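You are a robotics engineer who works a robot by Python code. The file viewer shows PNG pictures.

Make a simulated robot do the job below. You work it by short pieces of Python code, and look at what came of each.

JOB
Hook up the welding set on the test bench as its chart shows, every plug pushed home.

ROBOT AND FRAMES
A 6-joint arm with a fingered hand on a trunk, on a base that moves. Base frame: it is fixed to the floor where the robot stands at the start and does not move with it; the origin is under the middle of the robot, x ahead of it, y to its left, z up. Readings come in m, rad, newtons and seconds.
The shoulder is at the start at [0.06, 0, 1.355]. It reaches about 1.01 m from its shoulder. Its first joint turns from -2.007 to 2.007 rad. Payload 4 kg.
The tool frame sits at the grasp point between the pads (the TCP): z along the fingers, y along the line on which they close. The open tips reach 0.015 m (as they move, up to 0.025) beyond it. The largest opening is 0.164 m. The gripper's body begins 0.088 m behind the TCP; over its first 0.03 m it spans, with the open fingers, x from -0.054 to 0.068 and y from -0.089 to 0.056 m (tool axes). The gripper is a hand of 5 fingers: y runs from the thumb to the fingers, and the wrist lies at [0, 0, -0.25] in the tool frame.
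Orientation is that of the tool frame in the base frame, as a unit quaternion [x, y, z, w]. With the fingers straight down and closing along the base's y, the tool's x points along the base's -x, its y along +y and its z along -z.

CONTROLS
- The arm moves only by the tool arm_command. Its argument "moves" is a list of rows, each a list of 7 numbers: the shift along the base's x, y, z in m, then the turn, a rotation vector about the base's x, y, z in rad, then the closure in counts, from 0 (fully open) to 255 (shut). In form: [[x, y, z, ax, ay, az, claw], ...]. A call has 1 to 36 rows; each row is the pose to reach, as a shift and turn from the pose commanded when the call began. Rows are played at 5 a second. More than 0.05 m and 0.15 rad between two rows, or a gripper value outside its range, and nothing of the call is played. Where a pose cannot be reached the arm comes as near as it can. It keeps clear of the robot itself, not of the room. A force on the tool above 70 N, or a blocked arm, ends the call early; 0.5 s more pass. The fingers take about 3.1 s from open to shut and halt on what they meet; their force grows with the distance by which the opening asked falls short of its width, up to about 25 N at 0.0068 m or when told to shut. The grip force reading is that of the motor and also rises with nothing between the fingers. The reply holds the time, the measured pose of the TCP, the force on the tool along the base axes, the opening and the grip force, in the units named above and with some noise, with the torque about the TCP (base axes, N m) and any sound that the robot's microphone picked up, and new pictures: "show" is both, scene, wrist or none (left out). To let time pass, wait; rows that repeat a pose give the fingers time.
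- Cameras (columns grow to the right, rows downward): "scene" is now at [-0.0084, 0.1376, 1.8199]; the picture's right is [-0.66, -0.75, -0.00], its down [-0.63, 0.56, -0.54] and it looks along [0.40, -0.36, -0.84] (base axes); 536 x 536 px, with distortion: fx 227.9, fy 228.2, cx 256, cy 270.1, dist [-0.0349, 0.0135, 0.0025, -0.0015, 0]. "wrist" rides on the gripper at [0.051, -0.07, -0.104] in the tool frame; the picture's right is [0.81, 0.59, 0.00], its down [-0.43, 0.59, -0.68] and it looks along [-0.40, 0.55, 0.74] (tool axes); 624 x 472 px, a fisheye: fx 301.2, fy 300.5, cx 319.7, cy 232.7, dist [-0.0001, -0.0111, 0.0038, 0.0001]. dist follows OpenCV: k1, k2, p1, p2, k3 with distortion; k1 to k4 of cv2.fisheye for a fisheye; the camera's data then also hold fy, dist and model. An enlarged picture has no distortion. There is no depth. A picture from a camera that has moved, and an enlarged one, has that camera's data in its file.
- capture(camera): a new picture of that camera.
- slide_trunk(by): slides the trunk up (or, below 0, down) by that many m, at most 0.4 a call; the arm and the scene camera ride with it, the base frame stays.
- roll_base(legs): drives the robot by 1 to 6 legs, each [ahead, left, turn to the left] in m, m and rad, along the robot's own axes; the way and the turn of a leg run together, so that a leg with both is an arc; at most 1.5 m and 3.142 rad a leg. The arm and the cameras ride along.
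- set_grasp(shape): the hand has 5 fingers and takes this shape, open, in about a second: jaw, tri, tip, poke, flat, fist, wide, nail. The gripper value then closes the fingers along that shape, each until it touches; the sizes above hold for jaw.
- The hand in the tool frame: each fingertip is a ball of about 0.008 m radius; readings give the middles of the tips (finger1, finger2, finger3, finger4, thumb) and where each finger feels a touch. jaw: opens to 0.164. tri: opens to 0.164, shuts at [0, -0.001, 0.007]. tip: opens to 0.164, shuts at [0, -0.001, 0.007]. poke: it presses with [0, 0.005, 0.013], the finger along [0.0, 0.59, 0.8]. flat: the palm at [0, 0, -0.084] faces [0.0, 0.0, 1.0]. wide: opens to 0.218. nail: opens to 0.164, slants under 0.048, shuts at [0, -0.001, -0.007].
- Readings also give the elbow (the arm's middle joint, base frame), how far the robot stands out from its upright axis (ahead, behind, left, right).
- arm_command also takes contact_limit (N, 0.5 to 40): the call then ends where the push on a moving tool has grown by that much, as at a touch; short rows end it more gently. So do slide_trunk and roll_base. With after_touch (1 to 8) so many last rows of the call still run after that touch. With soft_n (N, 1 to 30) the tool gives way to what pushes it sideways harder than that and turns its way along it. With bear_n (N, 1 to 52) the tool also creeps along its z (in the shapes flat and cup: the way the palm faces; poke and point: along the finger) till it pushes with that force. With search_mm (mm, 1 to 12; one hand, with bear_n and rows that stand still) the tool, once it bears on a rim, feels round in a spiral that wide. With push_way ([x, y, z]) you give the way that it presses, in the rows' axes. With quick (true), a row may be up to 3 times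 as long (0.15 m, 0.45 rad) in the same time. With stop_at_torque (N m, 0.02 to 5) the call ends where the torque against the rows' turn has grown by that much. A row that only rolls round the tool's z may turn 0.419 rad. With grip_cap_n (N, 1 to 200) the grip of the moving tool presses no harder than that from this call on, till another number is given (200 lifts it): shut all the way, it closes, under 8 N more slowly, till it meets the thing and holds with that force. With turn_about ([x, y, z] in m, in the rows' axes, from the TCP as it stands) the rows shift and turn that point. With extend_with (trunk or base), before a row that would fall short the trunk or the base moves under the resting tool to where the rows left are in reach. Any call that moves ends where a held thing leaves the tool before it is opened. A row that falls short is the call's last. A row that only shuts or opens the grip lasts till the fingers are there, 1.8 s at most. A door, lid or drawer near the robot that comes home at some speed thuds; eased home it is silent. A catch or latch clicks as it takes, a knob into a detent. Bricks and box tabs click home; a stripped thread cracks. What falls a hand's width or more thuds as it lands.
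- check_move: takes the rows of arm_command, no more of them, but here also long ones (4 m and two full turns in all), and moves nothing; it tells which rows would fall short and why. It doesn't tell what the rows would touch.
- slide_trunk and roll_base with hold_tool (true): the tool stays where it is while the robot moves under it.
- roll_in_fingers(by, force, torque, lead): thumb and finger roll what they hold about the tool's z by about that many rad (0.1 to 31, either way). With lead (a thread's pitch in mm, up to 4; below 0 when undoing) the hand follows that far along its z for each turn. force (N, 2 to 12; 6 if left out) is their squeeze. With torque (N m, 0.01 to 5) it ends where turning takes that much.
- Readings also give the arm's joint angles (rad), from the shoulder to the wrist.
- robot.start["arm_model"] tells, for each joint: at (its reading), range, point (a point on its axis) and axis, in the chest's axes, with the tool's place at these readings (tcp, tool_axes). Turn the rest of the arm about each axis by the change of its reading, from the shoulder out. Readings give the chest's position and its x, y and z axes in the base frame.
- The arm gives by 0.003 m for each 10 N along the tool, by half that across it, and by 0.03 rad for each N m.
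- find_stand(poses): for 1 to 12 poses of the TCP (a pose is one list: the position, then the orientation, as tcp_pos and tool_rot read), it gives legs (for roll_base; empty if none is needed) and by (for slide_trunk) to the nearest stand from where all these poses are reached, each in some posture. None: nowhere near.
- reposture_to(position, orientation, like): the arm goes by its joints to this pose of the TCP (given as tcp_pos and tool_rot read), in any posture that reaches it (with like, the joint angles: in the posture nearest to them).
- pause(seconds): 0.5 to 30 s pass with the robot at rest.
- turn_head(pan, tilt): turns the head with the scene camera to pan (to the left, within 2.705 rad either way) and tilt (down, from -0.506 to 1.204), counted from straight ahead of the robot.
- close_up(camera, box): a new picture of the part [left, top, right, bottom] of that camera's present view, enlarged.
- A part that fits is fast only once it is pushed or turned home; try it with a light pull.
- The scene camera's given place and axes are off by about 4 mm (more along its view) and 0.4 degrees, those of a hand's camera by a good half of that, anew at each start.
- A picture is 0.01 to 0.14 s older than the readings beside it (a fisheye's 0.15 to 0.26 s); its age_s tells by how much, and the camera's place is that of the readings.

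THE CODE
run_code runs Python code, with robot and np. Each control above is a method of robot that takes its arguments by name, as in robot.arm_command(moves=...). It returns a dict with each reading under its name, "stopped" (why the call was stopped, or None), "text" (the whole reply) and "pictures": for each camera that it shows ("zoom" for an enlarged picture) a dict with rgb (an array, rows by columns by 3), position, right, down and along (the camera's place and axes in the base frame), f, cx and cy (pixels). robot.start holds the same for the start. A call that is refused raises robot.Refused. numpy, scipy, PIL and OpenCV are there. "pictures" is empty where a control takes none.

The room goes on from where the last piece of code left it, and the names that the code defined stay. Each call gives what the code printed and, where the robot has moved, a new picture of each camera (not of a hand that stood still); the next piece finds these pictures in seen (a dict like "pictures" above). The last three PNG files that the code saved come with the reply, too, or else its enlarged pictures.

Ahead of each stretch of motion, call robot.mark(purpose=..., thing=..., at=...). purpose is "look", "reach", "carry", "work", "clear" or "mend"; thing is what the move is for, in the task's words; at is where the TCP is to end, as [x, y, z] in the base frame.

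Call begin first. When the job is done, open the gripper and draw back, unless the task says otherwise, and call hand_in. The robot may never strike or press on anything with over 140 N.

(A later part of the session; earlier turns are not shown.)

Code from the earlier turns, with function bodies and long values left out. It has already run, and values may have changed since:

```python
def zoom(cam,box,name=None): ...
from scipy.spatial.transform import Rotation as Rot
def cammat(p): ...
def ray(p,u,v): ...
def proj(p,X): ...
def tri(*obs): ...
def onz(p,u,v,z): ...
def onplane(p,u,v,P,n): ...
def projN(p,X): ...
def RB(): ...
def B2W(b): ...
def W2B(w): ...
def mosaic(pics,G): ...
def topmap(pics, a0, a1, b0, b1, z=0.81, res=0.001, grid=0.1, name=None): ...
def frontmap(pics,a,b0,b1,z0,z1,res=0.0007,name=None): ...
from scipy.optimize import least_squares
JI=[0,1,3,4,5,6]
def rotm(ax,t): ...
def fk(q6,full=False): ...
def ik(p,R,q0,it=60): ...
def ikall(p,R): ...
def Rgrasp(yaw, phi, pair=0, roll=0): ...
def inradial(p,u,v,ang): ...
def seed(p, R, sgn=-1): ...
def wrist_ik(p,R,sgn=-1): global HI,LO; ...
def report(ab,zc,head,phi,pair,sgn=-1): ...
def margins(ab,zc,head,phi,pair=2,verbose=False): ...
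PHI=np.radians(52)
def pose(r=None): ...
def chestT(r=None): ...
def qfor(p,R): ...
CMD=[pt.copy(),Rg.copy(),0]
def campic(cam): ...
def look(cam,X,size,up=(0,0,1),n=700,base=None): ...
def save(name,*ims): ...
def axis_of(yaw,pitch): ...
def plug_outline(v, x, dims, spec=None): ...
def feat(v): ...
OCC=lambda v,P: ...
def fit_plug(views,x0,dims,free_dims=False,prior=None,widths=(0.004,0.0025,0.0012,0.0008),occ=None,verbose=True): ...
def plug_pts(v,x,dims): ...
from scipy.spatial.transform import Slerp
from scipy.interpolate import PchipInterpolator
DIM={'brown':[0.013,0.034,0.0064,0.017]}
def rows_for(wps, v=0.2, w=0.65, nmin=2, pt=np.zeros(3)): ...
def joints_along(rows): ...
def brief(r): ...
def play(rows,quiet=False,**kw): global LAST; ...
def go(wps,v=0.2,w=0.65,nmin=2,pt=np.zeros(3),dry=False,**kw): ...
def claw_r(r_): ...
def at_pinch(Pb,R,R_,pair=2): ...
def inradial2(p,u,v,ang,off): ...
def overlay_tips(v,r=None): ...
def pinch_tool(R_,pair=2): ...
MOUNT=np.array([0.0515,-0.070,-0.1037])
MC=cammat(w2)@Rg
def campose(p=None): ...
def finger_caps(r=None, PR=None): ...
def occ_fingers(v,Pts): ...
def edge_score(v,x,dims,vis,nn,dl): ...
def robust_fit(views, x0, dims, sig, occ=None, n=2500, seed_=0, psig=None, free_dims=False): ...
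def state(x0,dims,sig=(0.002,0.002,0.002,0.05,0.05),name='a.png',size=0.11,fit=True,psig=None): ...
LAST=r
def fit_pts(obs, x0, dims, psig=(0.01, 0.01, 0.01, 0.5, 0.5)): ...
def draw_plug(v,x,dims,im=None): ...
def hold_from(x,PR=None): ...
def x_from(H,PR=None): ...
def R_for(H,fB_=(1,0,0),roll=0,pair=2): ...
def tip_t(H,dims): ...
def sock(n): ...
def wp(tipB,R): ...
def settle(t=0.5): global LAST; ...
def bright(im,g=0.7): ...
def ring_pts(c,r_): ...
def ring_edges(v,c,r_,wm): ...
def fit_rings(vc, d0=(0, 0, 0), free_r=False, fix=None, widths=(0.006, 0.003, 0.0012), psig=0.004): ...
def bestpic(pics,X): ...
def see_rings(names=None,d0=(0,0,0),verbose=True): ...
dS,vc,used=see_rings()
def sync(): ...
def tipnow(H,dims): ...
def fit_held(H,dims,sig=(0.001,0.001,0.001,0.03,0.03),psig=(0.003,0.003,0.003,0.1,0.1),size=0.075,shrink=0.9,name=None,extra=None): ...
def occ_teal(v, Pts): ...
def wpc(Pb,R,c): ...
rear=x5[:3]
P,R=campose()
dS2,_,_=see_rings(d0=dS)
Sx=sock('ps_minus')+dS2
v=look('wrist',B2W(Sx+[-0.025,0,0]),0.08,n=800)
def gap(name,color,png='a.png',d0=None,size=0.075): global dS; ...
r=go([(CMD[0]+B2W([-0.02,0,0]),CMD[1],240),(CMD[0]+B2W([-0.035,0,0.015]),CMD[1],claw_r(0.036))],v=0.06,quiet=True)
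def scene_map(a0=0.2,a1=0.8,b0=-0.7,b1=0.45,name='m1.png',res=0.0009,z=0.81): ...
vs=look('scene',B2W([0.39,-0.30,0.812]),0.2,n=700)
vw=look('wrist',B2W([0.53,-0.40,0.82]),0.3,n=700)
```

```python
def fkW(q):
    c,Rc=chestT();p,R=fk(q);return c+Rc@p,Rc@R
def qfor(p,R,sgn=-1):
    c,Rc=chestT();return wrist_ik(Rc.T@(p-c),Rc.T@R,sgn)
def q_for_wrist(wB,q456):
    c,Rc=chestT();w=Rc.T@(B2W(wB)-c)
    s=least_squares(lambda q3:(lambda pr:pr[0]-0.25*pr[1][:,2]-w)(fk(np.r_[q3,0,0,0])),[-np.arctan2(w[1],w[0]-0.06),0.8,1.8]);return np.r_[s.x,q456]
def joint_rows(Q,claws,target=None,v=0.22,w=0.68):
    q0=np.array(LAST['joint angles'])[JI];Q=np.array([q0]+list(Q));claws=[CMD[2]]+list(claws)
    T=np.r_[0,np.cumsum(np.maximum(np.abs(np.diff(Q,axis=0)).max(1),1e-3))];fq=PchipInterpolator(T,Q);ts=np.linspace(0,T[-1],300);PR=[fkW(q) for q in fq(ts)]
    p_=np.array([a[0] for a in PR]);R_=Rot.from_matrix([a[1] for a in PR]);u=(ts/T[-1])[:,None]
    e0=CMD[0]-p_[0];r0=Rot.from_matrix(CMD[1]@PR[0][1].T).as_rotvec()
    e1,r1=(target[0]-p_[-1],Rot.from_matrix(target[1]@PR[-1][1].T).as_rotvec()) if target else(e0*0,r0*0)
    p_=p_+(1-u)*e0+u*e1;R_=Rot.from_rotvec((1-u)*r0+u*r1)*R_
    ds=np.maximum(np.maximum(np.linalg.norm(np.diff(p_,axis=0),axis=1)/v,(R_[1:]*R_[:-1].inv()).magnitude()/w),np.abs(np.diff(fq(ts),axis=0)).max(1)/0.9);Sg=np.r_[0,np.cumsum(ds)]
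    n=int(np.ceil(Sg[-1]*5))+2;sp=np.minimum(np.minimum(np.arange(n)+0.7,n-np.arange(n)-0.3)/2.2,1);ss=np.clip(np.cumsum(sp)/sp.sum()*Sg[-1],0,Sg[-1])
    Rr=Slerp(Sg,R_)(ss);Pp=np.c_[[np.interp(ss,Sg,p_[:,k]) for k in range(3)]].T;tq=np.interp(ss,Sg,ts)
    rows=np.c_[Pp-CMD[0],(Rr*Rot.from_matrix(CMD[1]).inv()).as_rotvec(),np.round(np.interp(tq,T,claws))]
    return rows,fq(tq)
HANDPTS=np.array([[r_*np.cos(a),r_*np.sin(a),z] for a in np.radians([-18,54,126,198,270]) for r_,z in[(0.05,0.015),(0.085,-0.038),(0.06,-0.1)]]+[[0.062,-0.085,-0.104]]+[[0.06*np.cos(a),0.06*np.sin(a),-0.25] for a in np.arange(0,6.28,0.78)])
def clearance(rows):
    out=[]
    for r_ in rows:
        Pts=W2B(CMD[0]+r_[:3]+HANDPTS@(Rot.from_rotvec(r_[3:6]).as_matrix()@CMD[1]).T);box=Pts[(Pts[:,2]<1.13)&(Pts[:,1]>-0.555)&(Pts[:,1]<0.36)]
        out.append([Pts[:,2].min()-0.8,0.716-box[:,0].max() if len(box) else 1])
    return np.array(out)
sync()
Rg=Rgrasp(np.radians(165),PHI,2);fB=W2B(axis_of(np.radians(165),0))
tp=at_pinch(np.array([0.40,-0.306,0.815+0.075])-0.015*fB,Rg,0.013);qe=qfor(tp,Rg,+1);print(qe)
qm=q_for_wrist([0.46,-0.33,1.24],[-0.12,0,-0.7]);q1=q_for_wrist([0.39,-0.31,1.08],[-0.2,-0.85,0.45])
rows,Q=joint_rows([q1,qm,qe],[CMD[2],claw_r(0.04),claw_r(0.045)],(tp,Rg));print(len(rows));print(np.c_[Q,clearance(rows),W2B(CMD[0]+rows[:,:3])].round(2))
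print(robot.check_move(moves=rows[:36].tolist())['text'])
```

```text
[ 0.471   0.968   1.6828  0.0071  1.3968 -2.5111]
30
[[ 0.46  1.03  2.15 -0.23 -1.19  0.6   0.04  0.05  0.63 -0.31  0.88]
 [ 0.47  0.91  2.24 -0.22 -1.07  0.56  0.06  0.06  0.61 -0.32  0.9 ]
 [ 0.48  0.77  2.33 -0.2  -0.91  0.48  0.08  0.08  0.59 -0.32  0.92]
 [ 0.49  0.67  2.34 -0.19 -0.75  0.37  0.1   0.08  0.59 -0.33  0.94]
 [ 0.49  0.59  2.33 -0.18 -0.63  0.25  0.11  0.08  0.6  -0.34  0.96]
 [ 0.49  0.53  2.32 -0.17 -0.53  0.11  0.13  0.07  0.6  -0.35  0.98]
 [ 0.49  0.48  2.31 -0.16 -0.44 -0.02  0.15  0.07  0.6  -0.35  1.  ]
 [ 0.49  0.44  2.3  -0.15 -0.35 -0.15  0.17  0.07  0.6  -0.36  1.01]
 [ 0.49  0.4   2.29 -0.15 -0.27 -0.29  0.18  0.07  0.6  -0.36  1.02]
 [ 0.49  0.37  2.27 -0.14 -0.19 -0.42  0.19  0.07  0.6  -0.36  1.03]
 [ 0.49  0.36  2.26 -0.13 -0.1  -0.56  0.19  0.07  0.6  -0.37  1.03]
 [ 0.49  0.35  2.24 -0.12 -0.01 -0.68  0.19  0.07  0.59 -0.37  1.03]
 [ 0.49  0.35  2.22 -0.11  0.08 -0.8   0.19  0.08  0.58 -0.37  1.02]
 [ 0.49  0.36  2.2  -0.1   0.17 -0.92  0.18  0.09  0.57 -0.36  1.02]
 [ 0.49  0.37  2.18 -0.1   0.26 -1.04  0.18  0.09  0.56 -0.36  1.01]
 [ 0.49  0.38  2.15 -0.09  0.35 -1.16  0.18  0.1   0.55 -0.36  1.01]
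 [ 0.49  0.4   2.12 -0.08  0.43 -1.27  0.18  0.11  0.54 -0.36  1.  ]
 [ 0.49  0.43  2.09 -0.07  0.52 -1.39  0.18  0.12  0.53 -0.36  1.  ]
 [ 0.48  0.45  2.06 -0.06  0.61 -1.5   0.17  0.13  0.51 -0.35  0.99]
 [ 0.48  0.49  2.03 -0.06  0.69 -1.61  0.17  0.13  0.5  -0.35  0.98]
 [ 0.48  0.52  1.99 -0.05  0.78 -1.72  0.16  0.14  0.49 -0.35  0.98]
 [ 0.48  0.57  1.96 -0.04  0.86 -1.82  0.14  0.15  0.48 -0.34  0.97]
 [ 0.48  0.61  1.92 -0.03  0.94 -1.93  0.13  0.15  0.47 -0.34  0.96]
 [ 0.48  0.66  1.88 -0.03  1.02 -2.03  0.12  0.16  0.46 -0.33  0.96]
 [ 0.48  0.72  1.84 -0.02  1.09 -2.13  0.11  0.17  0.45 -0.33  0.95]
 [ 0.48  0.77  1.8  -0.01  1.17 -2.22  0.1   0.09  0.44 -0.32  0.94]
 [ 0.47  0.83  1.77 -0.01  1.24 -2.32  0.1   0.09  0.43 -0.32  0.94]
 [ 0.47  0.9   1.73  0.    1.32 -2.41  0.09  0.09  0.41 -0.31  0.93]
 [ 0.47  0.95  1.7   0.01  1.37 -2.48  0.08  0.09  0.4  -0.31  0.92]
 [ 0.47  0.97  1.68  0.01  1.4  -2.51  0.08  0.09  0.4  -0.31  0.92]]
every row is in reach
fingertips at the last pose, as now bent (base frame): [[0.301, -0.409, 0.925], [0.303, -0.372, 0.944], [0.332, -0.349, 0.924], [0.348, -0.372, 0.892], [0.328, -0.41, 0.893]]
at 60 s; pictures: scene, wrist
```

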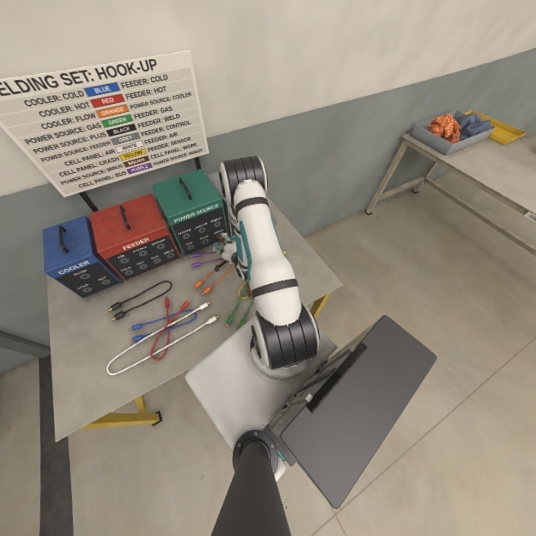

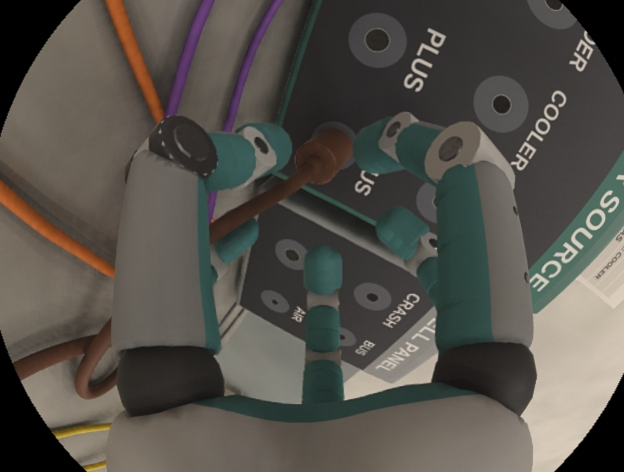

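```python
def tips_for(r_):return {'fingertips':[[r_*np.cos(a),r_*np.sin(a),0.007] for a in np.radians([-18,54,126,198,270])]}
def vis_frac(back,up,side=0,r_=0.042,phi=PHI,dims=DIM['brown']):
    x=np.array([0.4,0,0.812,0,0]);R=Rgrasp(0,phi,2);P=at_pinch(x[:3]+[0.006-back,side,up],R,dims[0])
    v={'position':P+R@MOUNT,'tool':(P,R),'caps':finger_caps(tips_for(r_))};pts=plug_pts(v,x,dims)
    M=MC@R.T;u=projN({'position':v['position'],'right':M[0],'down':M[1],'along':M[2],'f':301,'cx':320,'cy':233,'model':'fisheye','dist':[0,-.011,.0038,0]},pts)
    return 1-occ_fingers(v,pts).mean(),u[0].mean(),u[1].mean()
for up in(0.015,0.025,0.04,0.06,0.08):print(up,[('%.2f'%vis_frac(b,up)[0]) for b in(0,0.015,0.03,0.045,0.06,0.08)],np.round(vis_frac(0.03,up)[1:]))
```

```text
0.015 ['0.63', '0.75', '0.81', '0.89', '0.94', '0.64'] [299. 154.]
0.025 ['0.33', '0.67', '0.75', '0.81', '0.89', '0.94'] [287. 146.]
0.04 ['0.00', '0.14', '0.53', '0.69', '0.83', '0.94'] [270. 136.]
0.06 ['0.00', '0.16', '0.43', '0.63', '0.73', '0.89'] [250. 123.]
0.08 ['0.23', '0.41', '0.53', '0.65', '0.72', '0.84'] [232. 112.]
at 60 s; pictures: none, as the robot has not moved
```

```python
_play=play
def play(rows,quiet=False,**kw):
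    rows=np.array(rows,float)
    # split so that no call turns more than about 2.2 rad from its start
    ang=np.linalg.norm(rows[:,3:6],axis=1)
    try:return _play(rows,quiet,**kw)
    except robot.Refused as e:
        print('refused:',e);raise
Rg=Rgrasp(np.radians(165),np.radians(50),2)
tp=at_pinch(np.array([0.40,-0.306,0.815+0.05])-0.05*fB,Rg,0.013);qe=qfor(tp,Rg,+1);print(qe)
qm=q_for_wrist([0.47,-0.33,1.22],[-0.12,0,-0.7])
rows,Q=joint_rows([q1,qm,qe],[CMD[2],claw_r(0.04),claw_r(0.044)],(tp,Rg));cle=clearance(rows);print(len(rows),cle.min(0),cle[-1],Q[:,4].max())
assert cle[:,1].min()>0.035
robot.mark(purpose='reach',thing='brown lead, second plug',at=tp.tolist())
r=play(rows,quiet=True);settle()
vw=look('wrist',B2W([0.385,-0.303,0.815]),0.14,n=800);save('a.png',bright(vw['rgb'],0.8))
_=scene_map()
```

```text
[ 0.4713  1.0583  1.5486  0.0068  1.4058 -2.511 ]
30 [0.0366 0.048 ] [0.0536 0.0582] 1.405774304361047
time: 66.7 | wrist_force: [0.3, 0.4, 1.1] | mean force: [0.26, -0.16, -0.52] | wrist_torque: [0.0, -0.01, -0.02] | width: 0.0711 | finger_force: 0.0 | joint angles: [0.468, 1.065, 0.0, 1.543, 0.003, 1.41, -2.499] | tcpB [ 0.4341 -0.3156  0.8929] err [ 0.0006 -0.0008 -0.0014]
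campose-CMD [ 0.0012  0.0006 -0.0027] [-0.0018  0.0061  0.0002]
at 67 s; pictures: scene, wrist, a.png, m1.png
```

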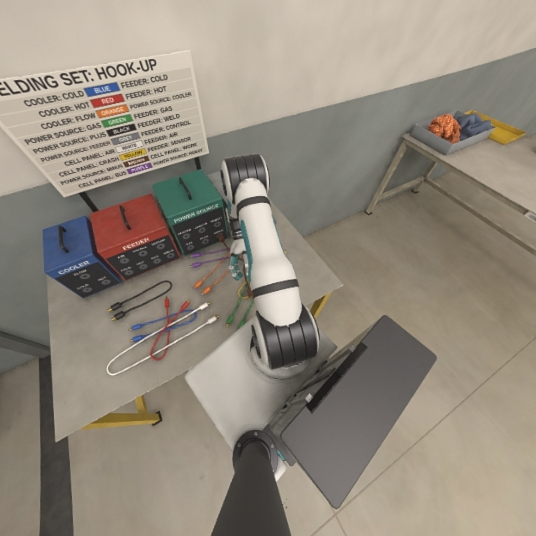

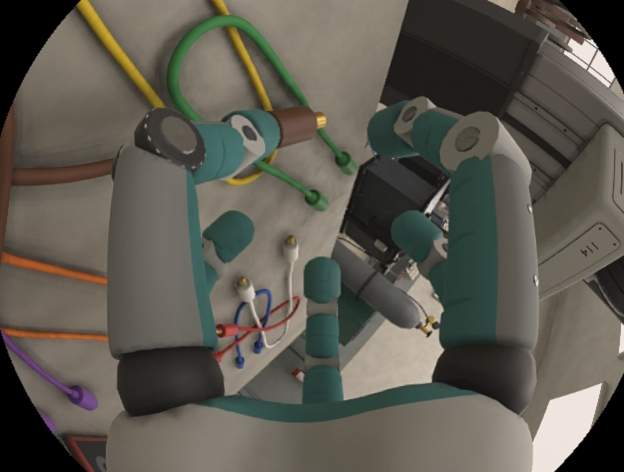

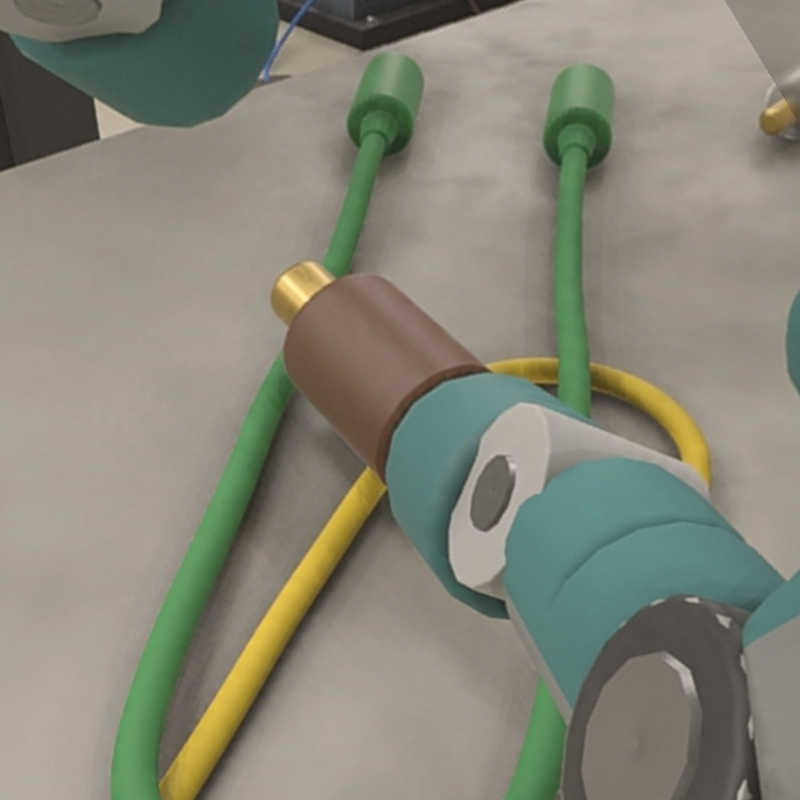

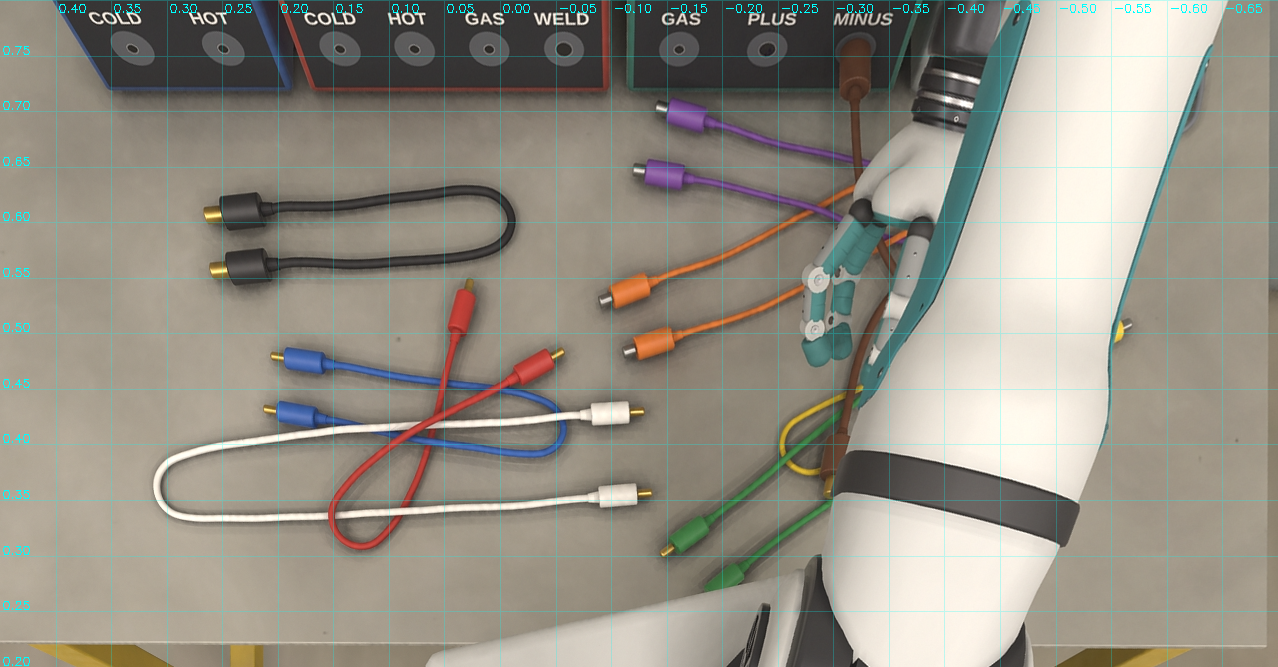

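```python
def init2(v,tip,rear,z):
    T=W2B(onz(v,*tip,z));C=W2B(onz(v,*rear,z));return np.r_[C,np.arctan2(T[1]-C[1],T[0]-C[0]),0]
vw['tool']=campose();vw['caps']=finger_caps()
x0=init2(vw,(300,288),(442,432),0.818);print(x0)
xp,_,ims=robust_fit([vw],x0,DIM['brown'],(0.003,0.003,0.003,0.08,0.08),occ=occ_teal,psig=(0.01,0.01,0.01,0.2,0.2));print(xp[:3],np.degrees(xp[3:]))
vs=look('scene',B2W(xp[:3]),0.14,n=800)
save('a.png',bright(ims[0],0.8),draw_plug(vs,xp,DIM['brown']))
```

```text
[ 0.3992 -0.307   0.818   2.901   0.    ]
n 59 med err mm 0.01
[ 0.399  -0.3056  0.8161] [169.0678   3.094 ]
at 67 s; pictures: a.png
```

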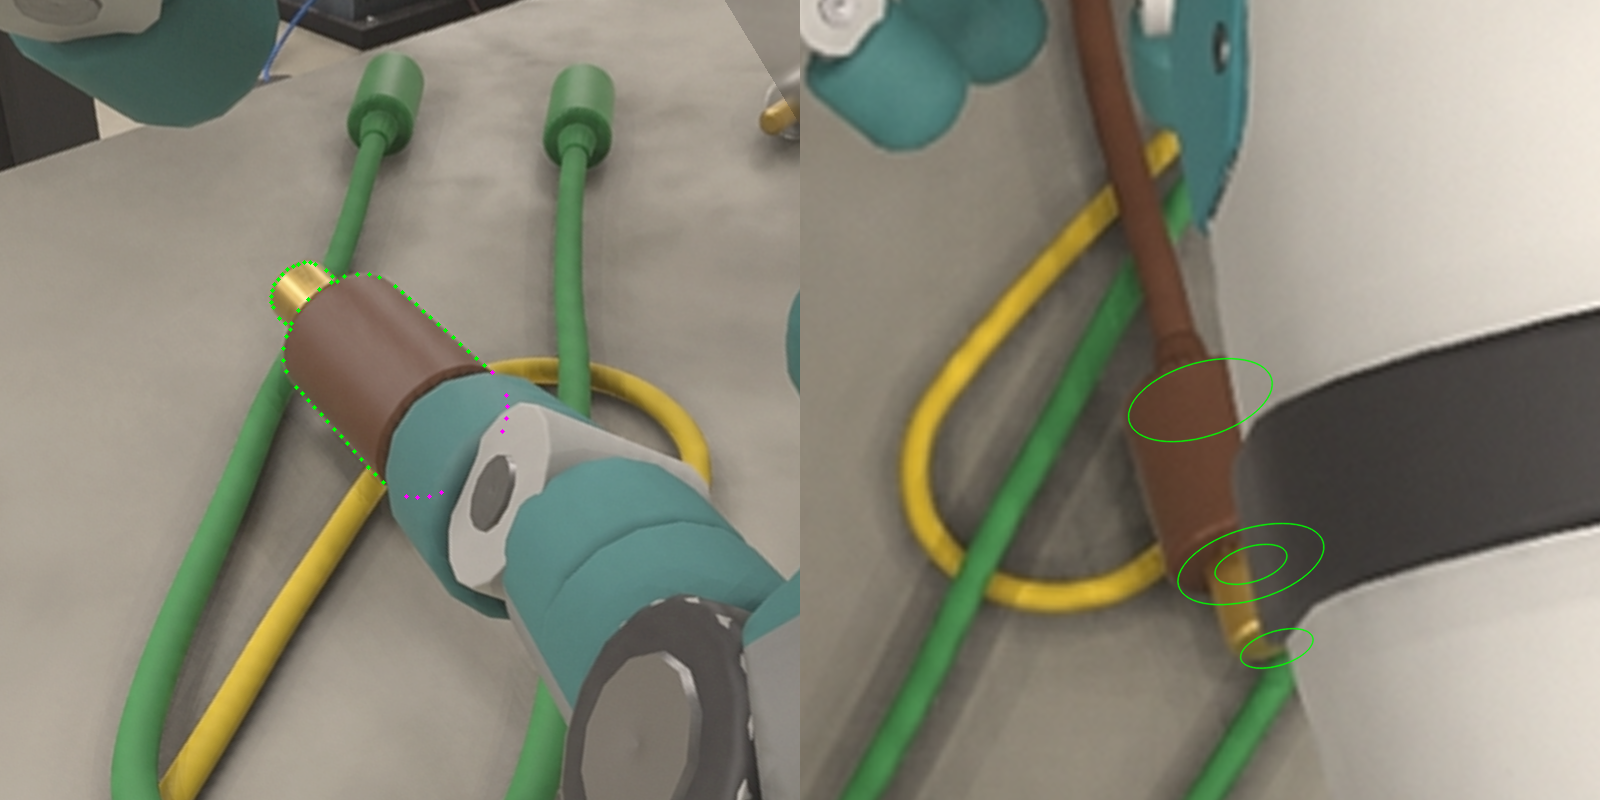

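```python
RHO=0.007;ZT=0.8108
def r_touch(R_):return (R_+RHO)/0.5878
def mid_t(r_,pair=2):
    ang=np.radians(90+72*pair);return np.array([0.809*r_*np.cos(ang),0.809*r_*np.sin(ang),0.007])
def approach(xp,dims,phi=PHI,s=0.0055,dyaw=0,zmin=ZT,roll=0):
    R_=dims[0];rt=r_touch(R_);f=W2B(axis_of(xp[3],0));l=np.array([-f[1],f[0],0]);R=Rgrasp(xp[3]+dyaw,phi,2,roll)
    M=xp[:3]+s*W2B(axis_of(xp[3],xp[4]))-0.0012*l;M[2]=max(zmin,M[2]-0.0008-0.002)
    w=lambda Pb,r_:(B2W(Pb)-R@mid_t(r_),R,claw_r(r_))
    sync();go([w(M-0.022*f+[0,0,0.018],rt+0.008),w(M-0.003*f+[0,0,0.006],rt+0.007)],v=0.07,w=0.4,quiet=True)
    P,Rr=campose();e=W2B(P+Rr@mid_t(rt+0.007))-(M-0.003*f+[0,0,0.006])
    t=w(M-np.clip(e,-0.002,0.002)*[0.7,0.7,0],rt+0.0025)
    r=go([t],v=0.012,contact_limit=3,quiet=True)
    if r['stopped']:sync()
    settle();P,Rr=campose();T=[W2B(P+Rr@np.array(t)) for t in LAST['fingertips'][3:]]
    print('tips rel. wanted (f,l,z)',[np.array([(t-M)@f,(t-M)@l,(t-M)[2]]) for t in T],'z',[round(t[2],4) for t in T],'touch',[None if t is None else W2B(P+Rr@np.array(t)) for t in LAST.get('touch') or []])
    return M
robot.mark(purpose='reach',thing='brown lead, second plug',at=B2W(xp[:3]).tolist())
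M=approach(xp,DIM['brown'],phi=np.radians(50))
x1,v=state(xp,DIM['brown'],sig=(0.001,0.001,0.001,0.03,0.03))
```

```text
time: 70.1 | wrist_force: [0.4, -0.2, 0.7] | mean force: [-0.51, -0.37, 0.13] | wrist_torque: [0.02, -0.01, -0.02] | width: 0.0584 | finger_force: 0.1 | joint angles: [0.442, 1.098, 0.0, 1.688, -0.031, 1.225, -2.524] | tcpB [ 0.3796 -0.3014  0.8423] err [-0.0002 -0.002   0.0015]
campose-CMD [ 0.0003 -0.0018  0.0026] [-0.0005 -0.0015  0.0011]
tips rel. wanted (f,l,z) [array([ 0.0002, -0.0213,  0.0024]), array([0.0003, 0.0218, 0.0019])] z [np.float64(0.8161), np.float64(0.8155)] touch []
tipsB [array([ 0.3977, -0.2824,  0.8161]), array([ 0.3894, -0.3247,  0.8155])] tips [[0.0358, -0.0102, 0.0058], [0.0212, 0.0298, 0.0051], [-0.0203, 0.0305, 0.0061], [-0.0353, -0.0114, 0.0068], [-0.0006, -0.037, 0.0073]]
touchB []
n 49 med err mm 0.02
plug [ 0.3991 -0.306   0.8176] [168.0081   2.2069]
at 70 s; pictures: scene, wrist, a.png
```

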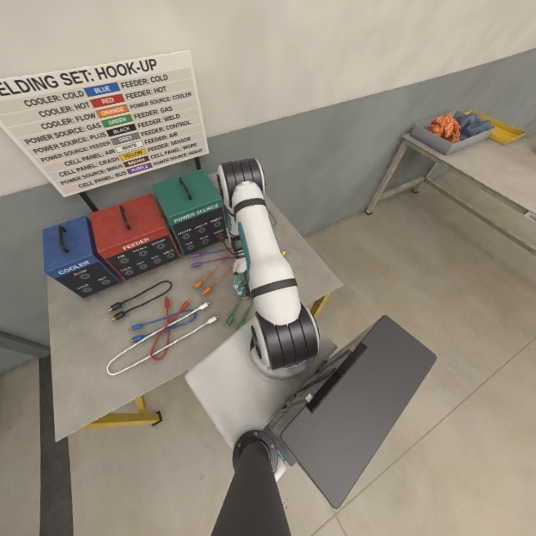

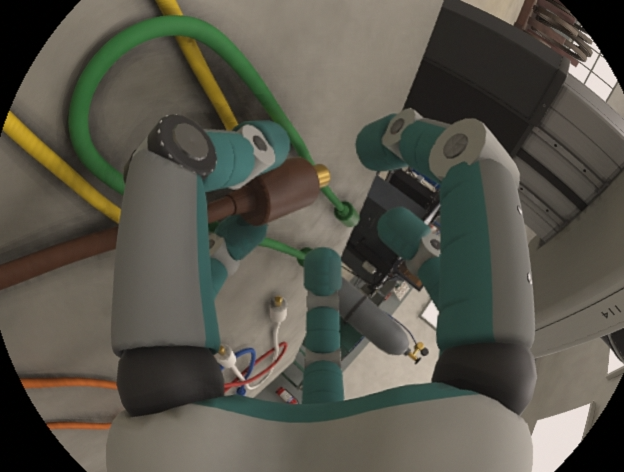

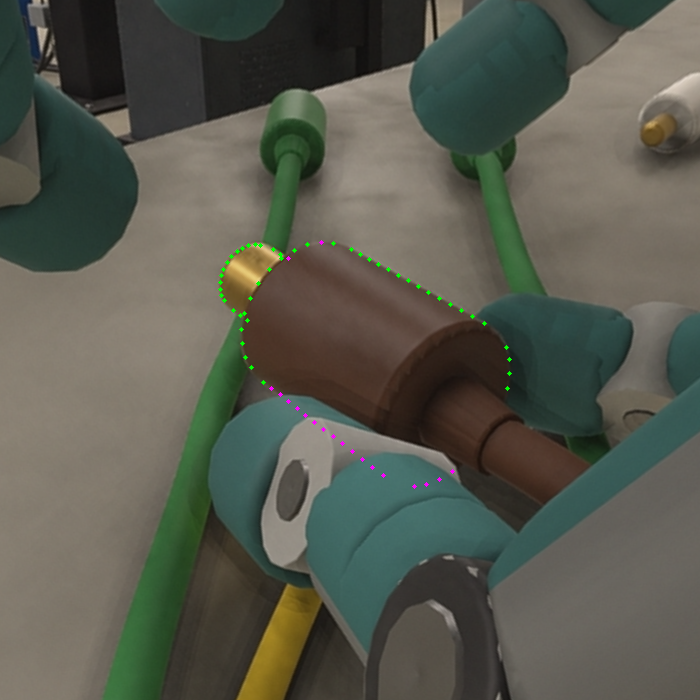

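```python
def pinch(xp,dims,dz=-0.001,fit=True):
    c=claw_r(r_touch(dims[0])-0.0045)
    play([[0,0,dz,0,0,0,c]]*3,quiet=True);settle()
    return state(xp+[0,0,0.003,0,0],dims,sig=(0.002,0.002,0.003,0.04,0.1),fit=fit)
x2,v=pinch(x1,DIM['brown'],-0.0015)
```

```text
time: 71.6 | wrist_force: [-0.1, -0.3, 0.2] | mean force: [-0.04, 0.06, 0.25] | wrist_torque: [-0.02, 0.0, -0.01] | width: 0.0401 | finger_force: 4.2 | touch: [-, -, -, [-0.0171, -0.0012, 0.0017], [-0.0031, -0.023, 0.0046]] | joint angles: [0.442, 1.101, 0.0, 1.688, -0.03, 1.223, -2.522] | tcpB [ 0.3792 -0.3009  0.8421] err [-0.0005 -0.0015  0.0028]
campose-CMD [-0.0009  0.0002  0.0033] [ 0.0001 -0.0012 -0.0007]
tipsB [array([ 0.3867, -0.2823,  0.8334]), array([ 0.385 , -0.3167,  0.8224])] tips [[0.0143, -0.0049, 0.0005], [0.0093, 0.0114, -0.0002], [-0.0084, 0.0118, -0.0002], [-0.0205, 0.0025, 0.0023], [0.0003, -0.0269, 0.0056]]
touchB [None, None, None, array([ 0.3868, -0.2874,  0.8331]), array([ 0.386 , -0.3118,  0.824 ])]
n 27 med err mm 0.04
plug [ 0.3956 -0.3037  0.8256] [172.6452  -4.5337]
at 72 s; pictures: scene, wrist, a.png
```

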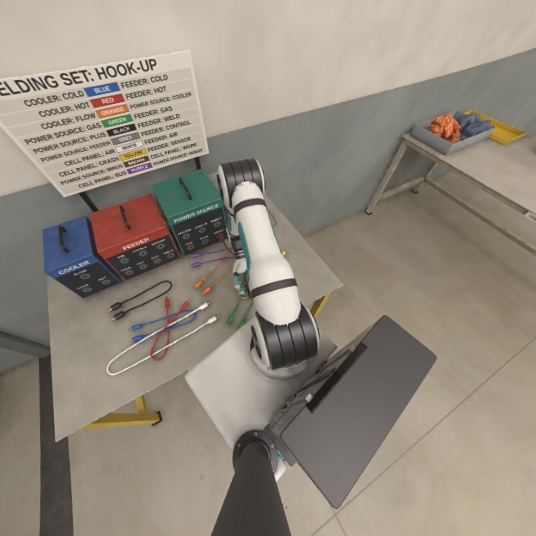

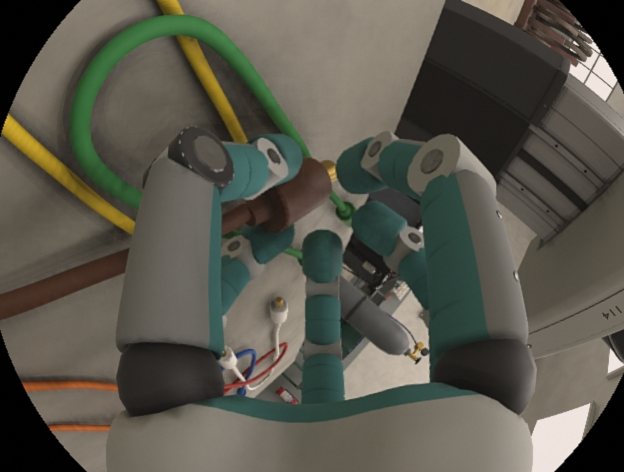

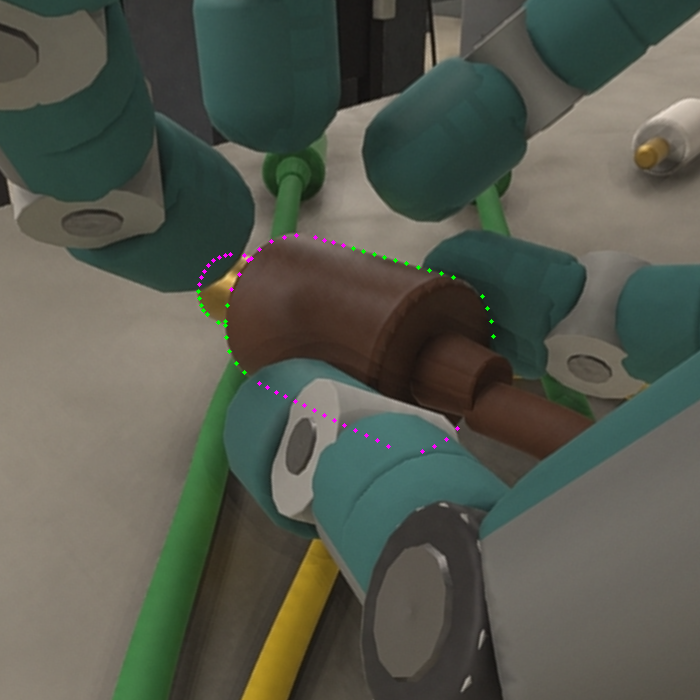

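```python
def tighten(dims,dr=0.012,h=0.022):
    rt=r_touch(dims[0]);c=claw_r(rt-dr)
    play([[0,0,0.2*h,0,0,0,claw_r(rt-0.007)],[0,0,0.5*h,0,0,0,c],[0,0,0.8*h,0,0,0,c],[0,0,h,0,0,0,c]],quiet=True);settle(0.8);print(LAST['fingertips'])
H0=(np.array([-0.013,-0.0123,-0.0037]),np.array([0.4038,0.2794,0.8711]))
def held_view(H,size=0.07,n=900):
    x0=x_from(H);v=look('wrist',B2W(x0[:3])+0.02*axis_of(x0[3],x0[4]),size,n=n);v['tool']=campose();v['caps']=finger_caps();return v,x0
robot.mark(purpose='carry',thing='brown plug to CELL PANEL: WORK',at=(CMD[0]+[0,0,0.022]).tolist())
tighten(DIM['brown'])
v,x0=held_view(H0);save('a.png',draw_plug(v,x0,DIM['brown'],bright(v['rgb'],0.55)))
```

```text
STOPPED stopped in row 4: the held thing left the tool; the commanded pose is now the measured one
time: 74.4 | wrist_force: [0.3, 0.1, 0.2] | mean force: [-0.06, 0.28, 0.15] | wrist_torque: [-0.03, -0.01, 0.01] | width: 0.027 | finger_force: 0.1 | joint angles: [0.44, 1.058, 0.0, 1.714, -0.03, 1.239, -2.522] | tcpB [ 0.3794 -0.2997  0.8588] err [ 0.     -0.0001  0.    ]
campose-CMD [ 0.0019  0.0003 -0.0014] [ 0.0007 -0.003   0.0009]
[[0.0208, -0.0068, 0.007], [0.0131, 0.0178, 0.007], [-0.0127, 0.018, 0.0073], [-0.0207, -0.0062, 0.0054], [-0.0003, -0.0223, 0.0075]]
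at 74 s; pictures: scene, wrist, a.png
```

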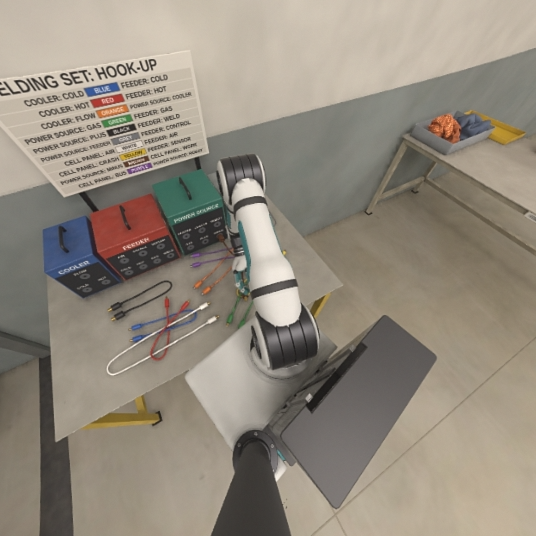

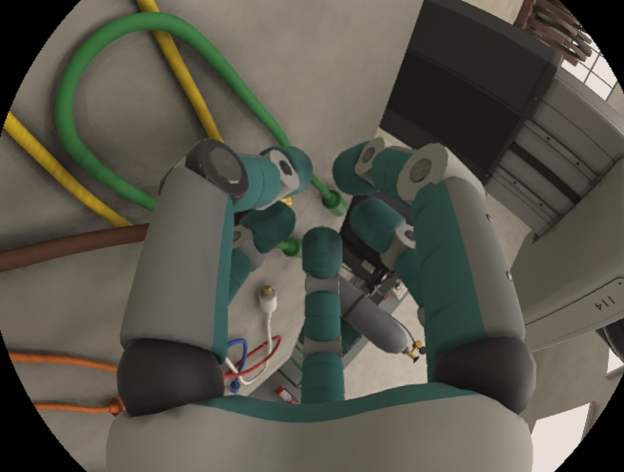

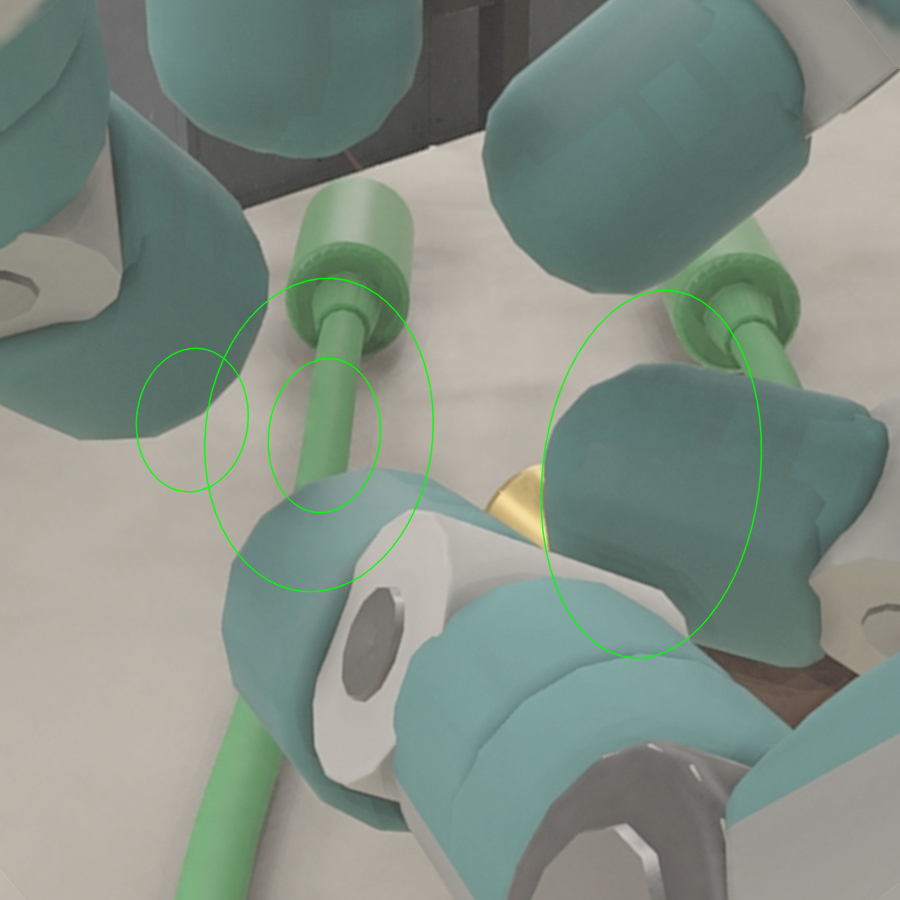

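```python
robot.mark(purpose='mend',thing='brown lead, second plug',at=(CMD[0]+B2W(-0.05*fB+[0,0,0.022])).tolist())
sync();r=go([(CMD[0]+B2W(-0.02*fB+[0,0,0.016]),CMD[1],claw_r(0.034)),(CMD[0]+B2W(-0.055*fB+[0,0,0.02]),CMD[1],claw_r(0.042))],v=0.08,quiet=True);settle()
vw=look('wrist',B2W([0.39,-0.295,0.815]),0.14,n=800);vw['tool']=campose();vw['caps']=finger_caps();save('a.png',bright(vw['rgb'],0.8))
```

```text
time: 76.5 | wrist_force: [-0.1, -1.3, 0.0] | mean force: [0.01, -0.01, 0.29] | wrist_torque: [0.02, 0.02, -0.01] | width: 0.0672 | finger_force: 0.0 | joint angles: [0.445, 1.091, 0.0, 1.532, -0.033, 1.386, -2.531] | tcpB [ 0.4331 -0.3159  0.8774] err [-0.0018 -0.0021 -0.    ]
campose-CMD [ 0.0009 -0.0013  0.0016] [-0.0009  0.0012 -0.002 ]
at 76 s; pictures: scene, wrist, a.png
```

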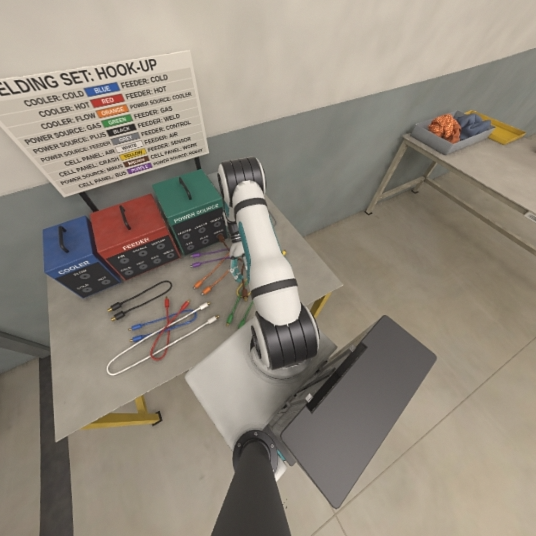

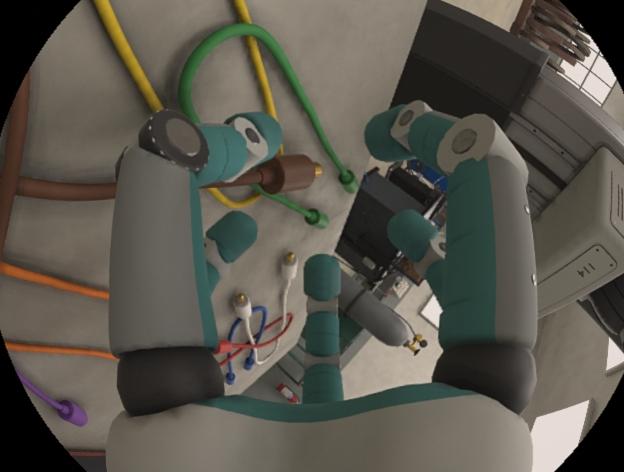

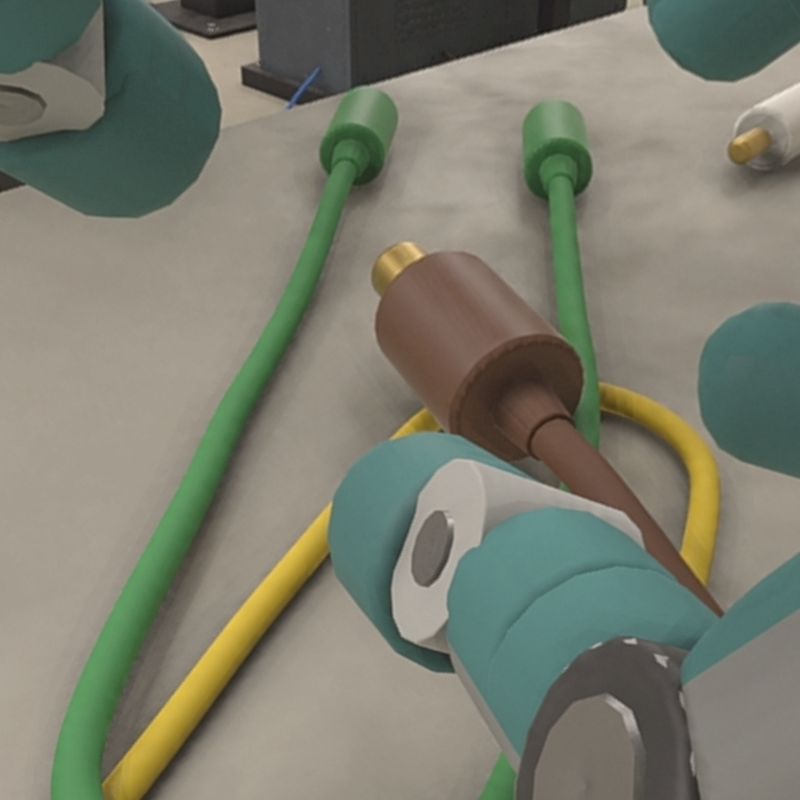

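```python
x0=init2(vw,(400,268),(516,397),0.818);print(x0)
xp,_,ims=robust_fit([vw],x0,DIM['brown'],(0.003,0.003,0.003,0.08,0.1),occ=occ_teal,psig=(0.01,0.01,0.01,0.2,0.2));print(xp[:3],np.degrees(xp[3:]))
vs=look('scene',B2W(xp[:3]),0.14,n=800)
save('a.png',bright(ims[0],0.8),draw_plug(vs,xp,DIM['brown']))
R=Rgrasp(xp[3],np.radians(50),2);print(qfor(at_pinch(xp[:3],R,0.013),R,1))
```

```text
[ 0.4064 -0.2833  0.818   2.7557  0.    ]
n 58 med err mm 0.06
[ 0.4072 -0.2829  0.8169] [160.357    2.7438]
[ 0.4534  1.1116  1.6528  0.0869  1.2464 -2.4739]
at 76 s; pictures: a.png
```

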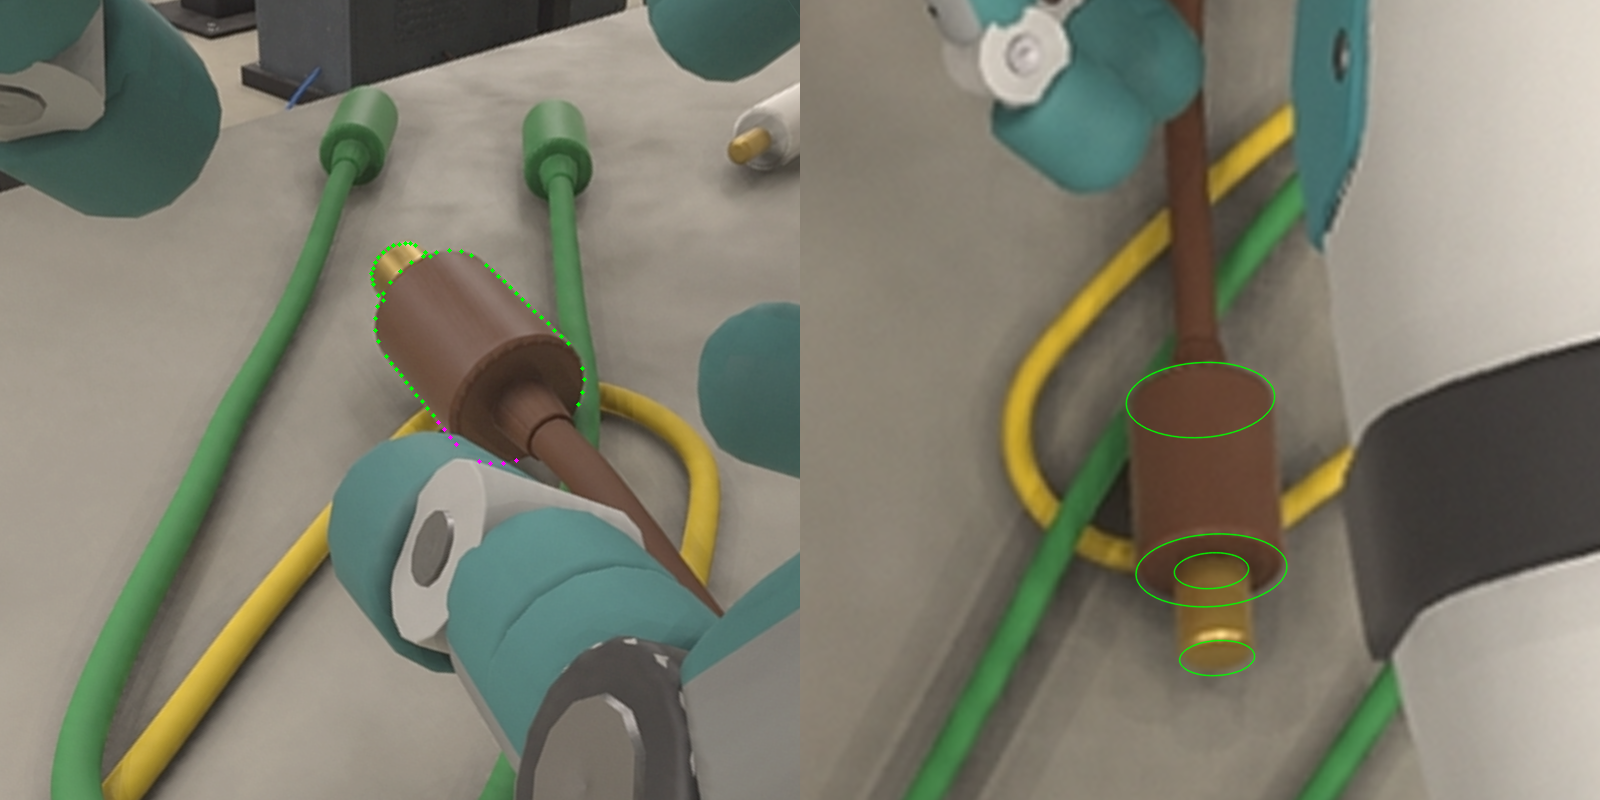

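```python
robot.mark(purpose='mend',thing='brown lead, second plug',at=B2W(xp[:3]).tolist())
M=approach(xp-[0,0,0.001,0,0],DIM['brown'],phi=np.radians(54.5))
x1,v=state(xp,DIM['brown'],sig=(0.001,0.001,0.001,0.03,0.03))
```

```text
STOPPED stopped in row 5: the force on the tool changed by as much as was asked; the commanded pose now lies on the row's line, as far along as the tool got
time: 80.5 | wrist_force: [0.5, -0.8, 5.0] | mean force: [0.47, -1.35, 3.77] | wrist_torque: [0.01, -0.07, -0.03] | width: 0.0569 | finger_force: 0.1 | joint angles: [0.45, 1.162, 0.0, 1.599, 0.089, 1.328, -2.47] | tcpB [ 0.3894 -0.2773  0.8416] err [-0.003  -0.0021  0.0002]
campose-CMD [-0.0008 -0.0015  0.0005] [-0.0006 -0.0006  0.0008]
tips rel. wanted (f,l,z) [array([ 0.0014, -0.0222,  0.0016]), array([0.0007, 0.0213, 0.0009])] z [np.float64(0.8149), np.float64(0.8142)] touch []
tipsB [array([ 0.4086, -0.2585,  0.8149]), array([ 0.3946, -0.2998,  0.8142])] tips [[0.0352, -0.0106, 0.0072], [0.0223, 0.0303, 0.0064], [-0.0218, 0.0295, 0.0065], [-0.0346, -0.0096, 0.0071], [0.0001, -0.0359, 0.0069]]
touchB []
n 50 med err mm 0.05
plug [ 0.4089 -0.2834  0.8166] [160.2411   3.9655]
at 81 s; pictures: scene, wrist, a.png
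```

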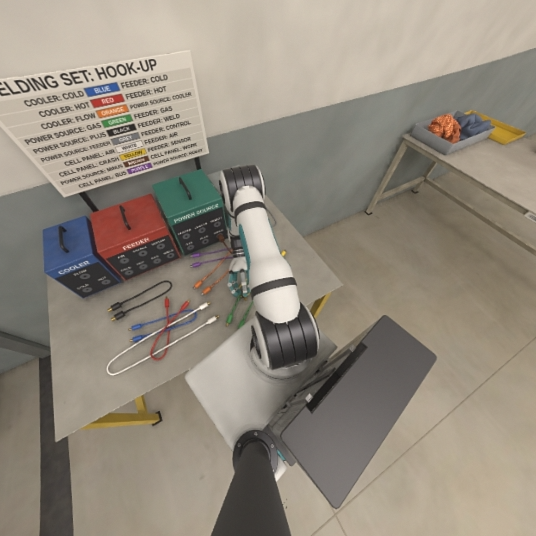

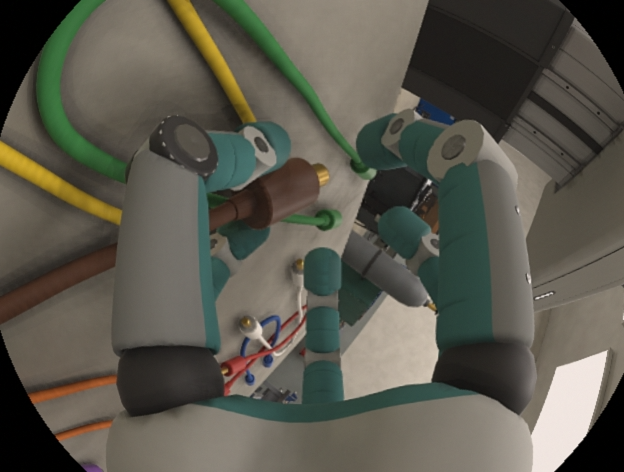

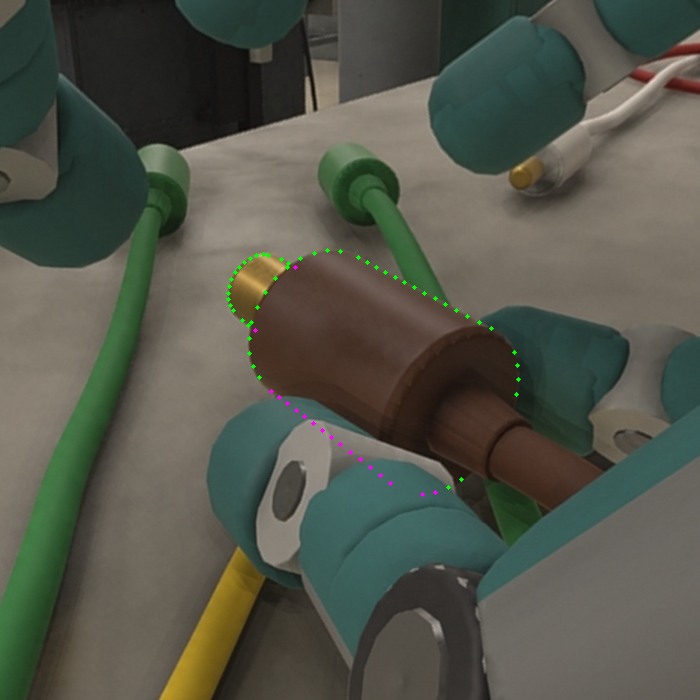

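```python
fB=W2B(axis_of(xp[3],0));d=B2W(-0.0015*fB+[0,0,0.001])
r=play([[*d,0,0,0,CMD[2]]]+[[*d,0,0,0,255]]*2,grip_cap_n=8);print(r['fingertips'])
for i in range(4):
    LAST=robot.pause(seconds=0.5);print(LAST['width'],LAST['finger_force'],LAST['mean force'],LAST['fingertips'],LAST.get('touch'))
    if i>=1 and LAST['finger_force']>6:break
x2,v=state(x1+[0,0,0.002,0,0],DIM['brown'],sig=(0.002,0.002,0.003,0.04,0.1))
```

```text
time: 81.8 | wrist_force: [0.3, -0.7, 1.4] | mean force: [0.57, -0.05, 0.79] | wrist_torque: [0.03, -0.01, 0.0] | width: 0.0416 | finger_force: 0.0 | touch: [-, -, -, [-0.026, -0.013, 0.0064], -] | joint angles: [0.449, 1.166, 0.0, 1.593, 0.089, 1.332, -2.468] | joints allow a turn about the tool's z of: [5.411, -0.524] | tcpB [ 0.3917 -0.2768  0.841 ] err [-0.002  -0.0013 -0.0014]
[[0.021, -0.0069, 0.0074], [0.0132, 0.0167, 0.0068], [-0.0146, 0.019, 0.0065], [-0.0323, -0.0089, 0.0058], [0.0002, -0.0337, 0.0078]]
0.0364 0.0 [0.71, 0.0, 1.06] [[0.0137, -0.0045, 0.0073], [0.0081, 0.011, 0.0075], [-0.0092, 0.0118, 0.0067], [-0.0323, -0.0089, 0.0058], [0.0002, -0.0337, 0.0078]] [None, None, None, [-0.0252, -0.0124, 0.0064], [-0.0057, -0.0309, 0.0075]]
0.0301 0.0 [0.75, -0.21, 0.28] [[0.0077, -0.0051, 0.0108], [0.0045, 0.0081, 0.0116], [-0.0078, 0.0083, 0.0079], [-0.0323, -0.0089, 0.0058], [0.0002, -0.0337, 0.0078]] [None, None, None, [-0.0264, -0.013, 0.0063], [-0.0062, -0.0303, 0.0075]]
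0.0274 6.6 [0.07, 0.02, 2.08] [[0.0037, -0.0055, 0.0102], [0.0037, 0.0073, 0.0104], [-0.0071, 0.004, 0.0102], [-0.0303, -0.0076, 0.0057], [0.0002, -0.0317, 0.0067]] [None, None, None, [-0.0251, -0.0113, 0.006], [-0.0044, -0.0271, 0.0057]]
tipsB [array([ 0.4077, -0.2616,  0.819 ]), array([ 0.3948, -0.2982,  0.8172])] tips [[0.0037, -0.0055, 0.0102], [0.0037, 0.0073, 0.0104], [-0.0071, 0.004, 0.0102], [-0.0303, -0.0076, 0.0057], [0.0002, -0.0317, 0.0067]]
touchB [None, None, None, array([ 0.4053, -0.2675,  0.8189]), array([ 0.3972, -0.2922,  0.8186])]
n 18 med err mm 0.03
plug [ 0.4082 -0.2839  0.8178] [159.9837   0.4988]
at 84 s; pictures: scene, wrist, a.png
```

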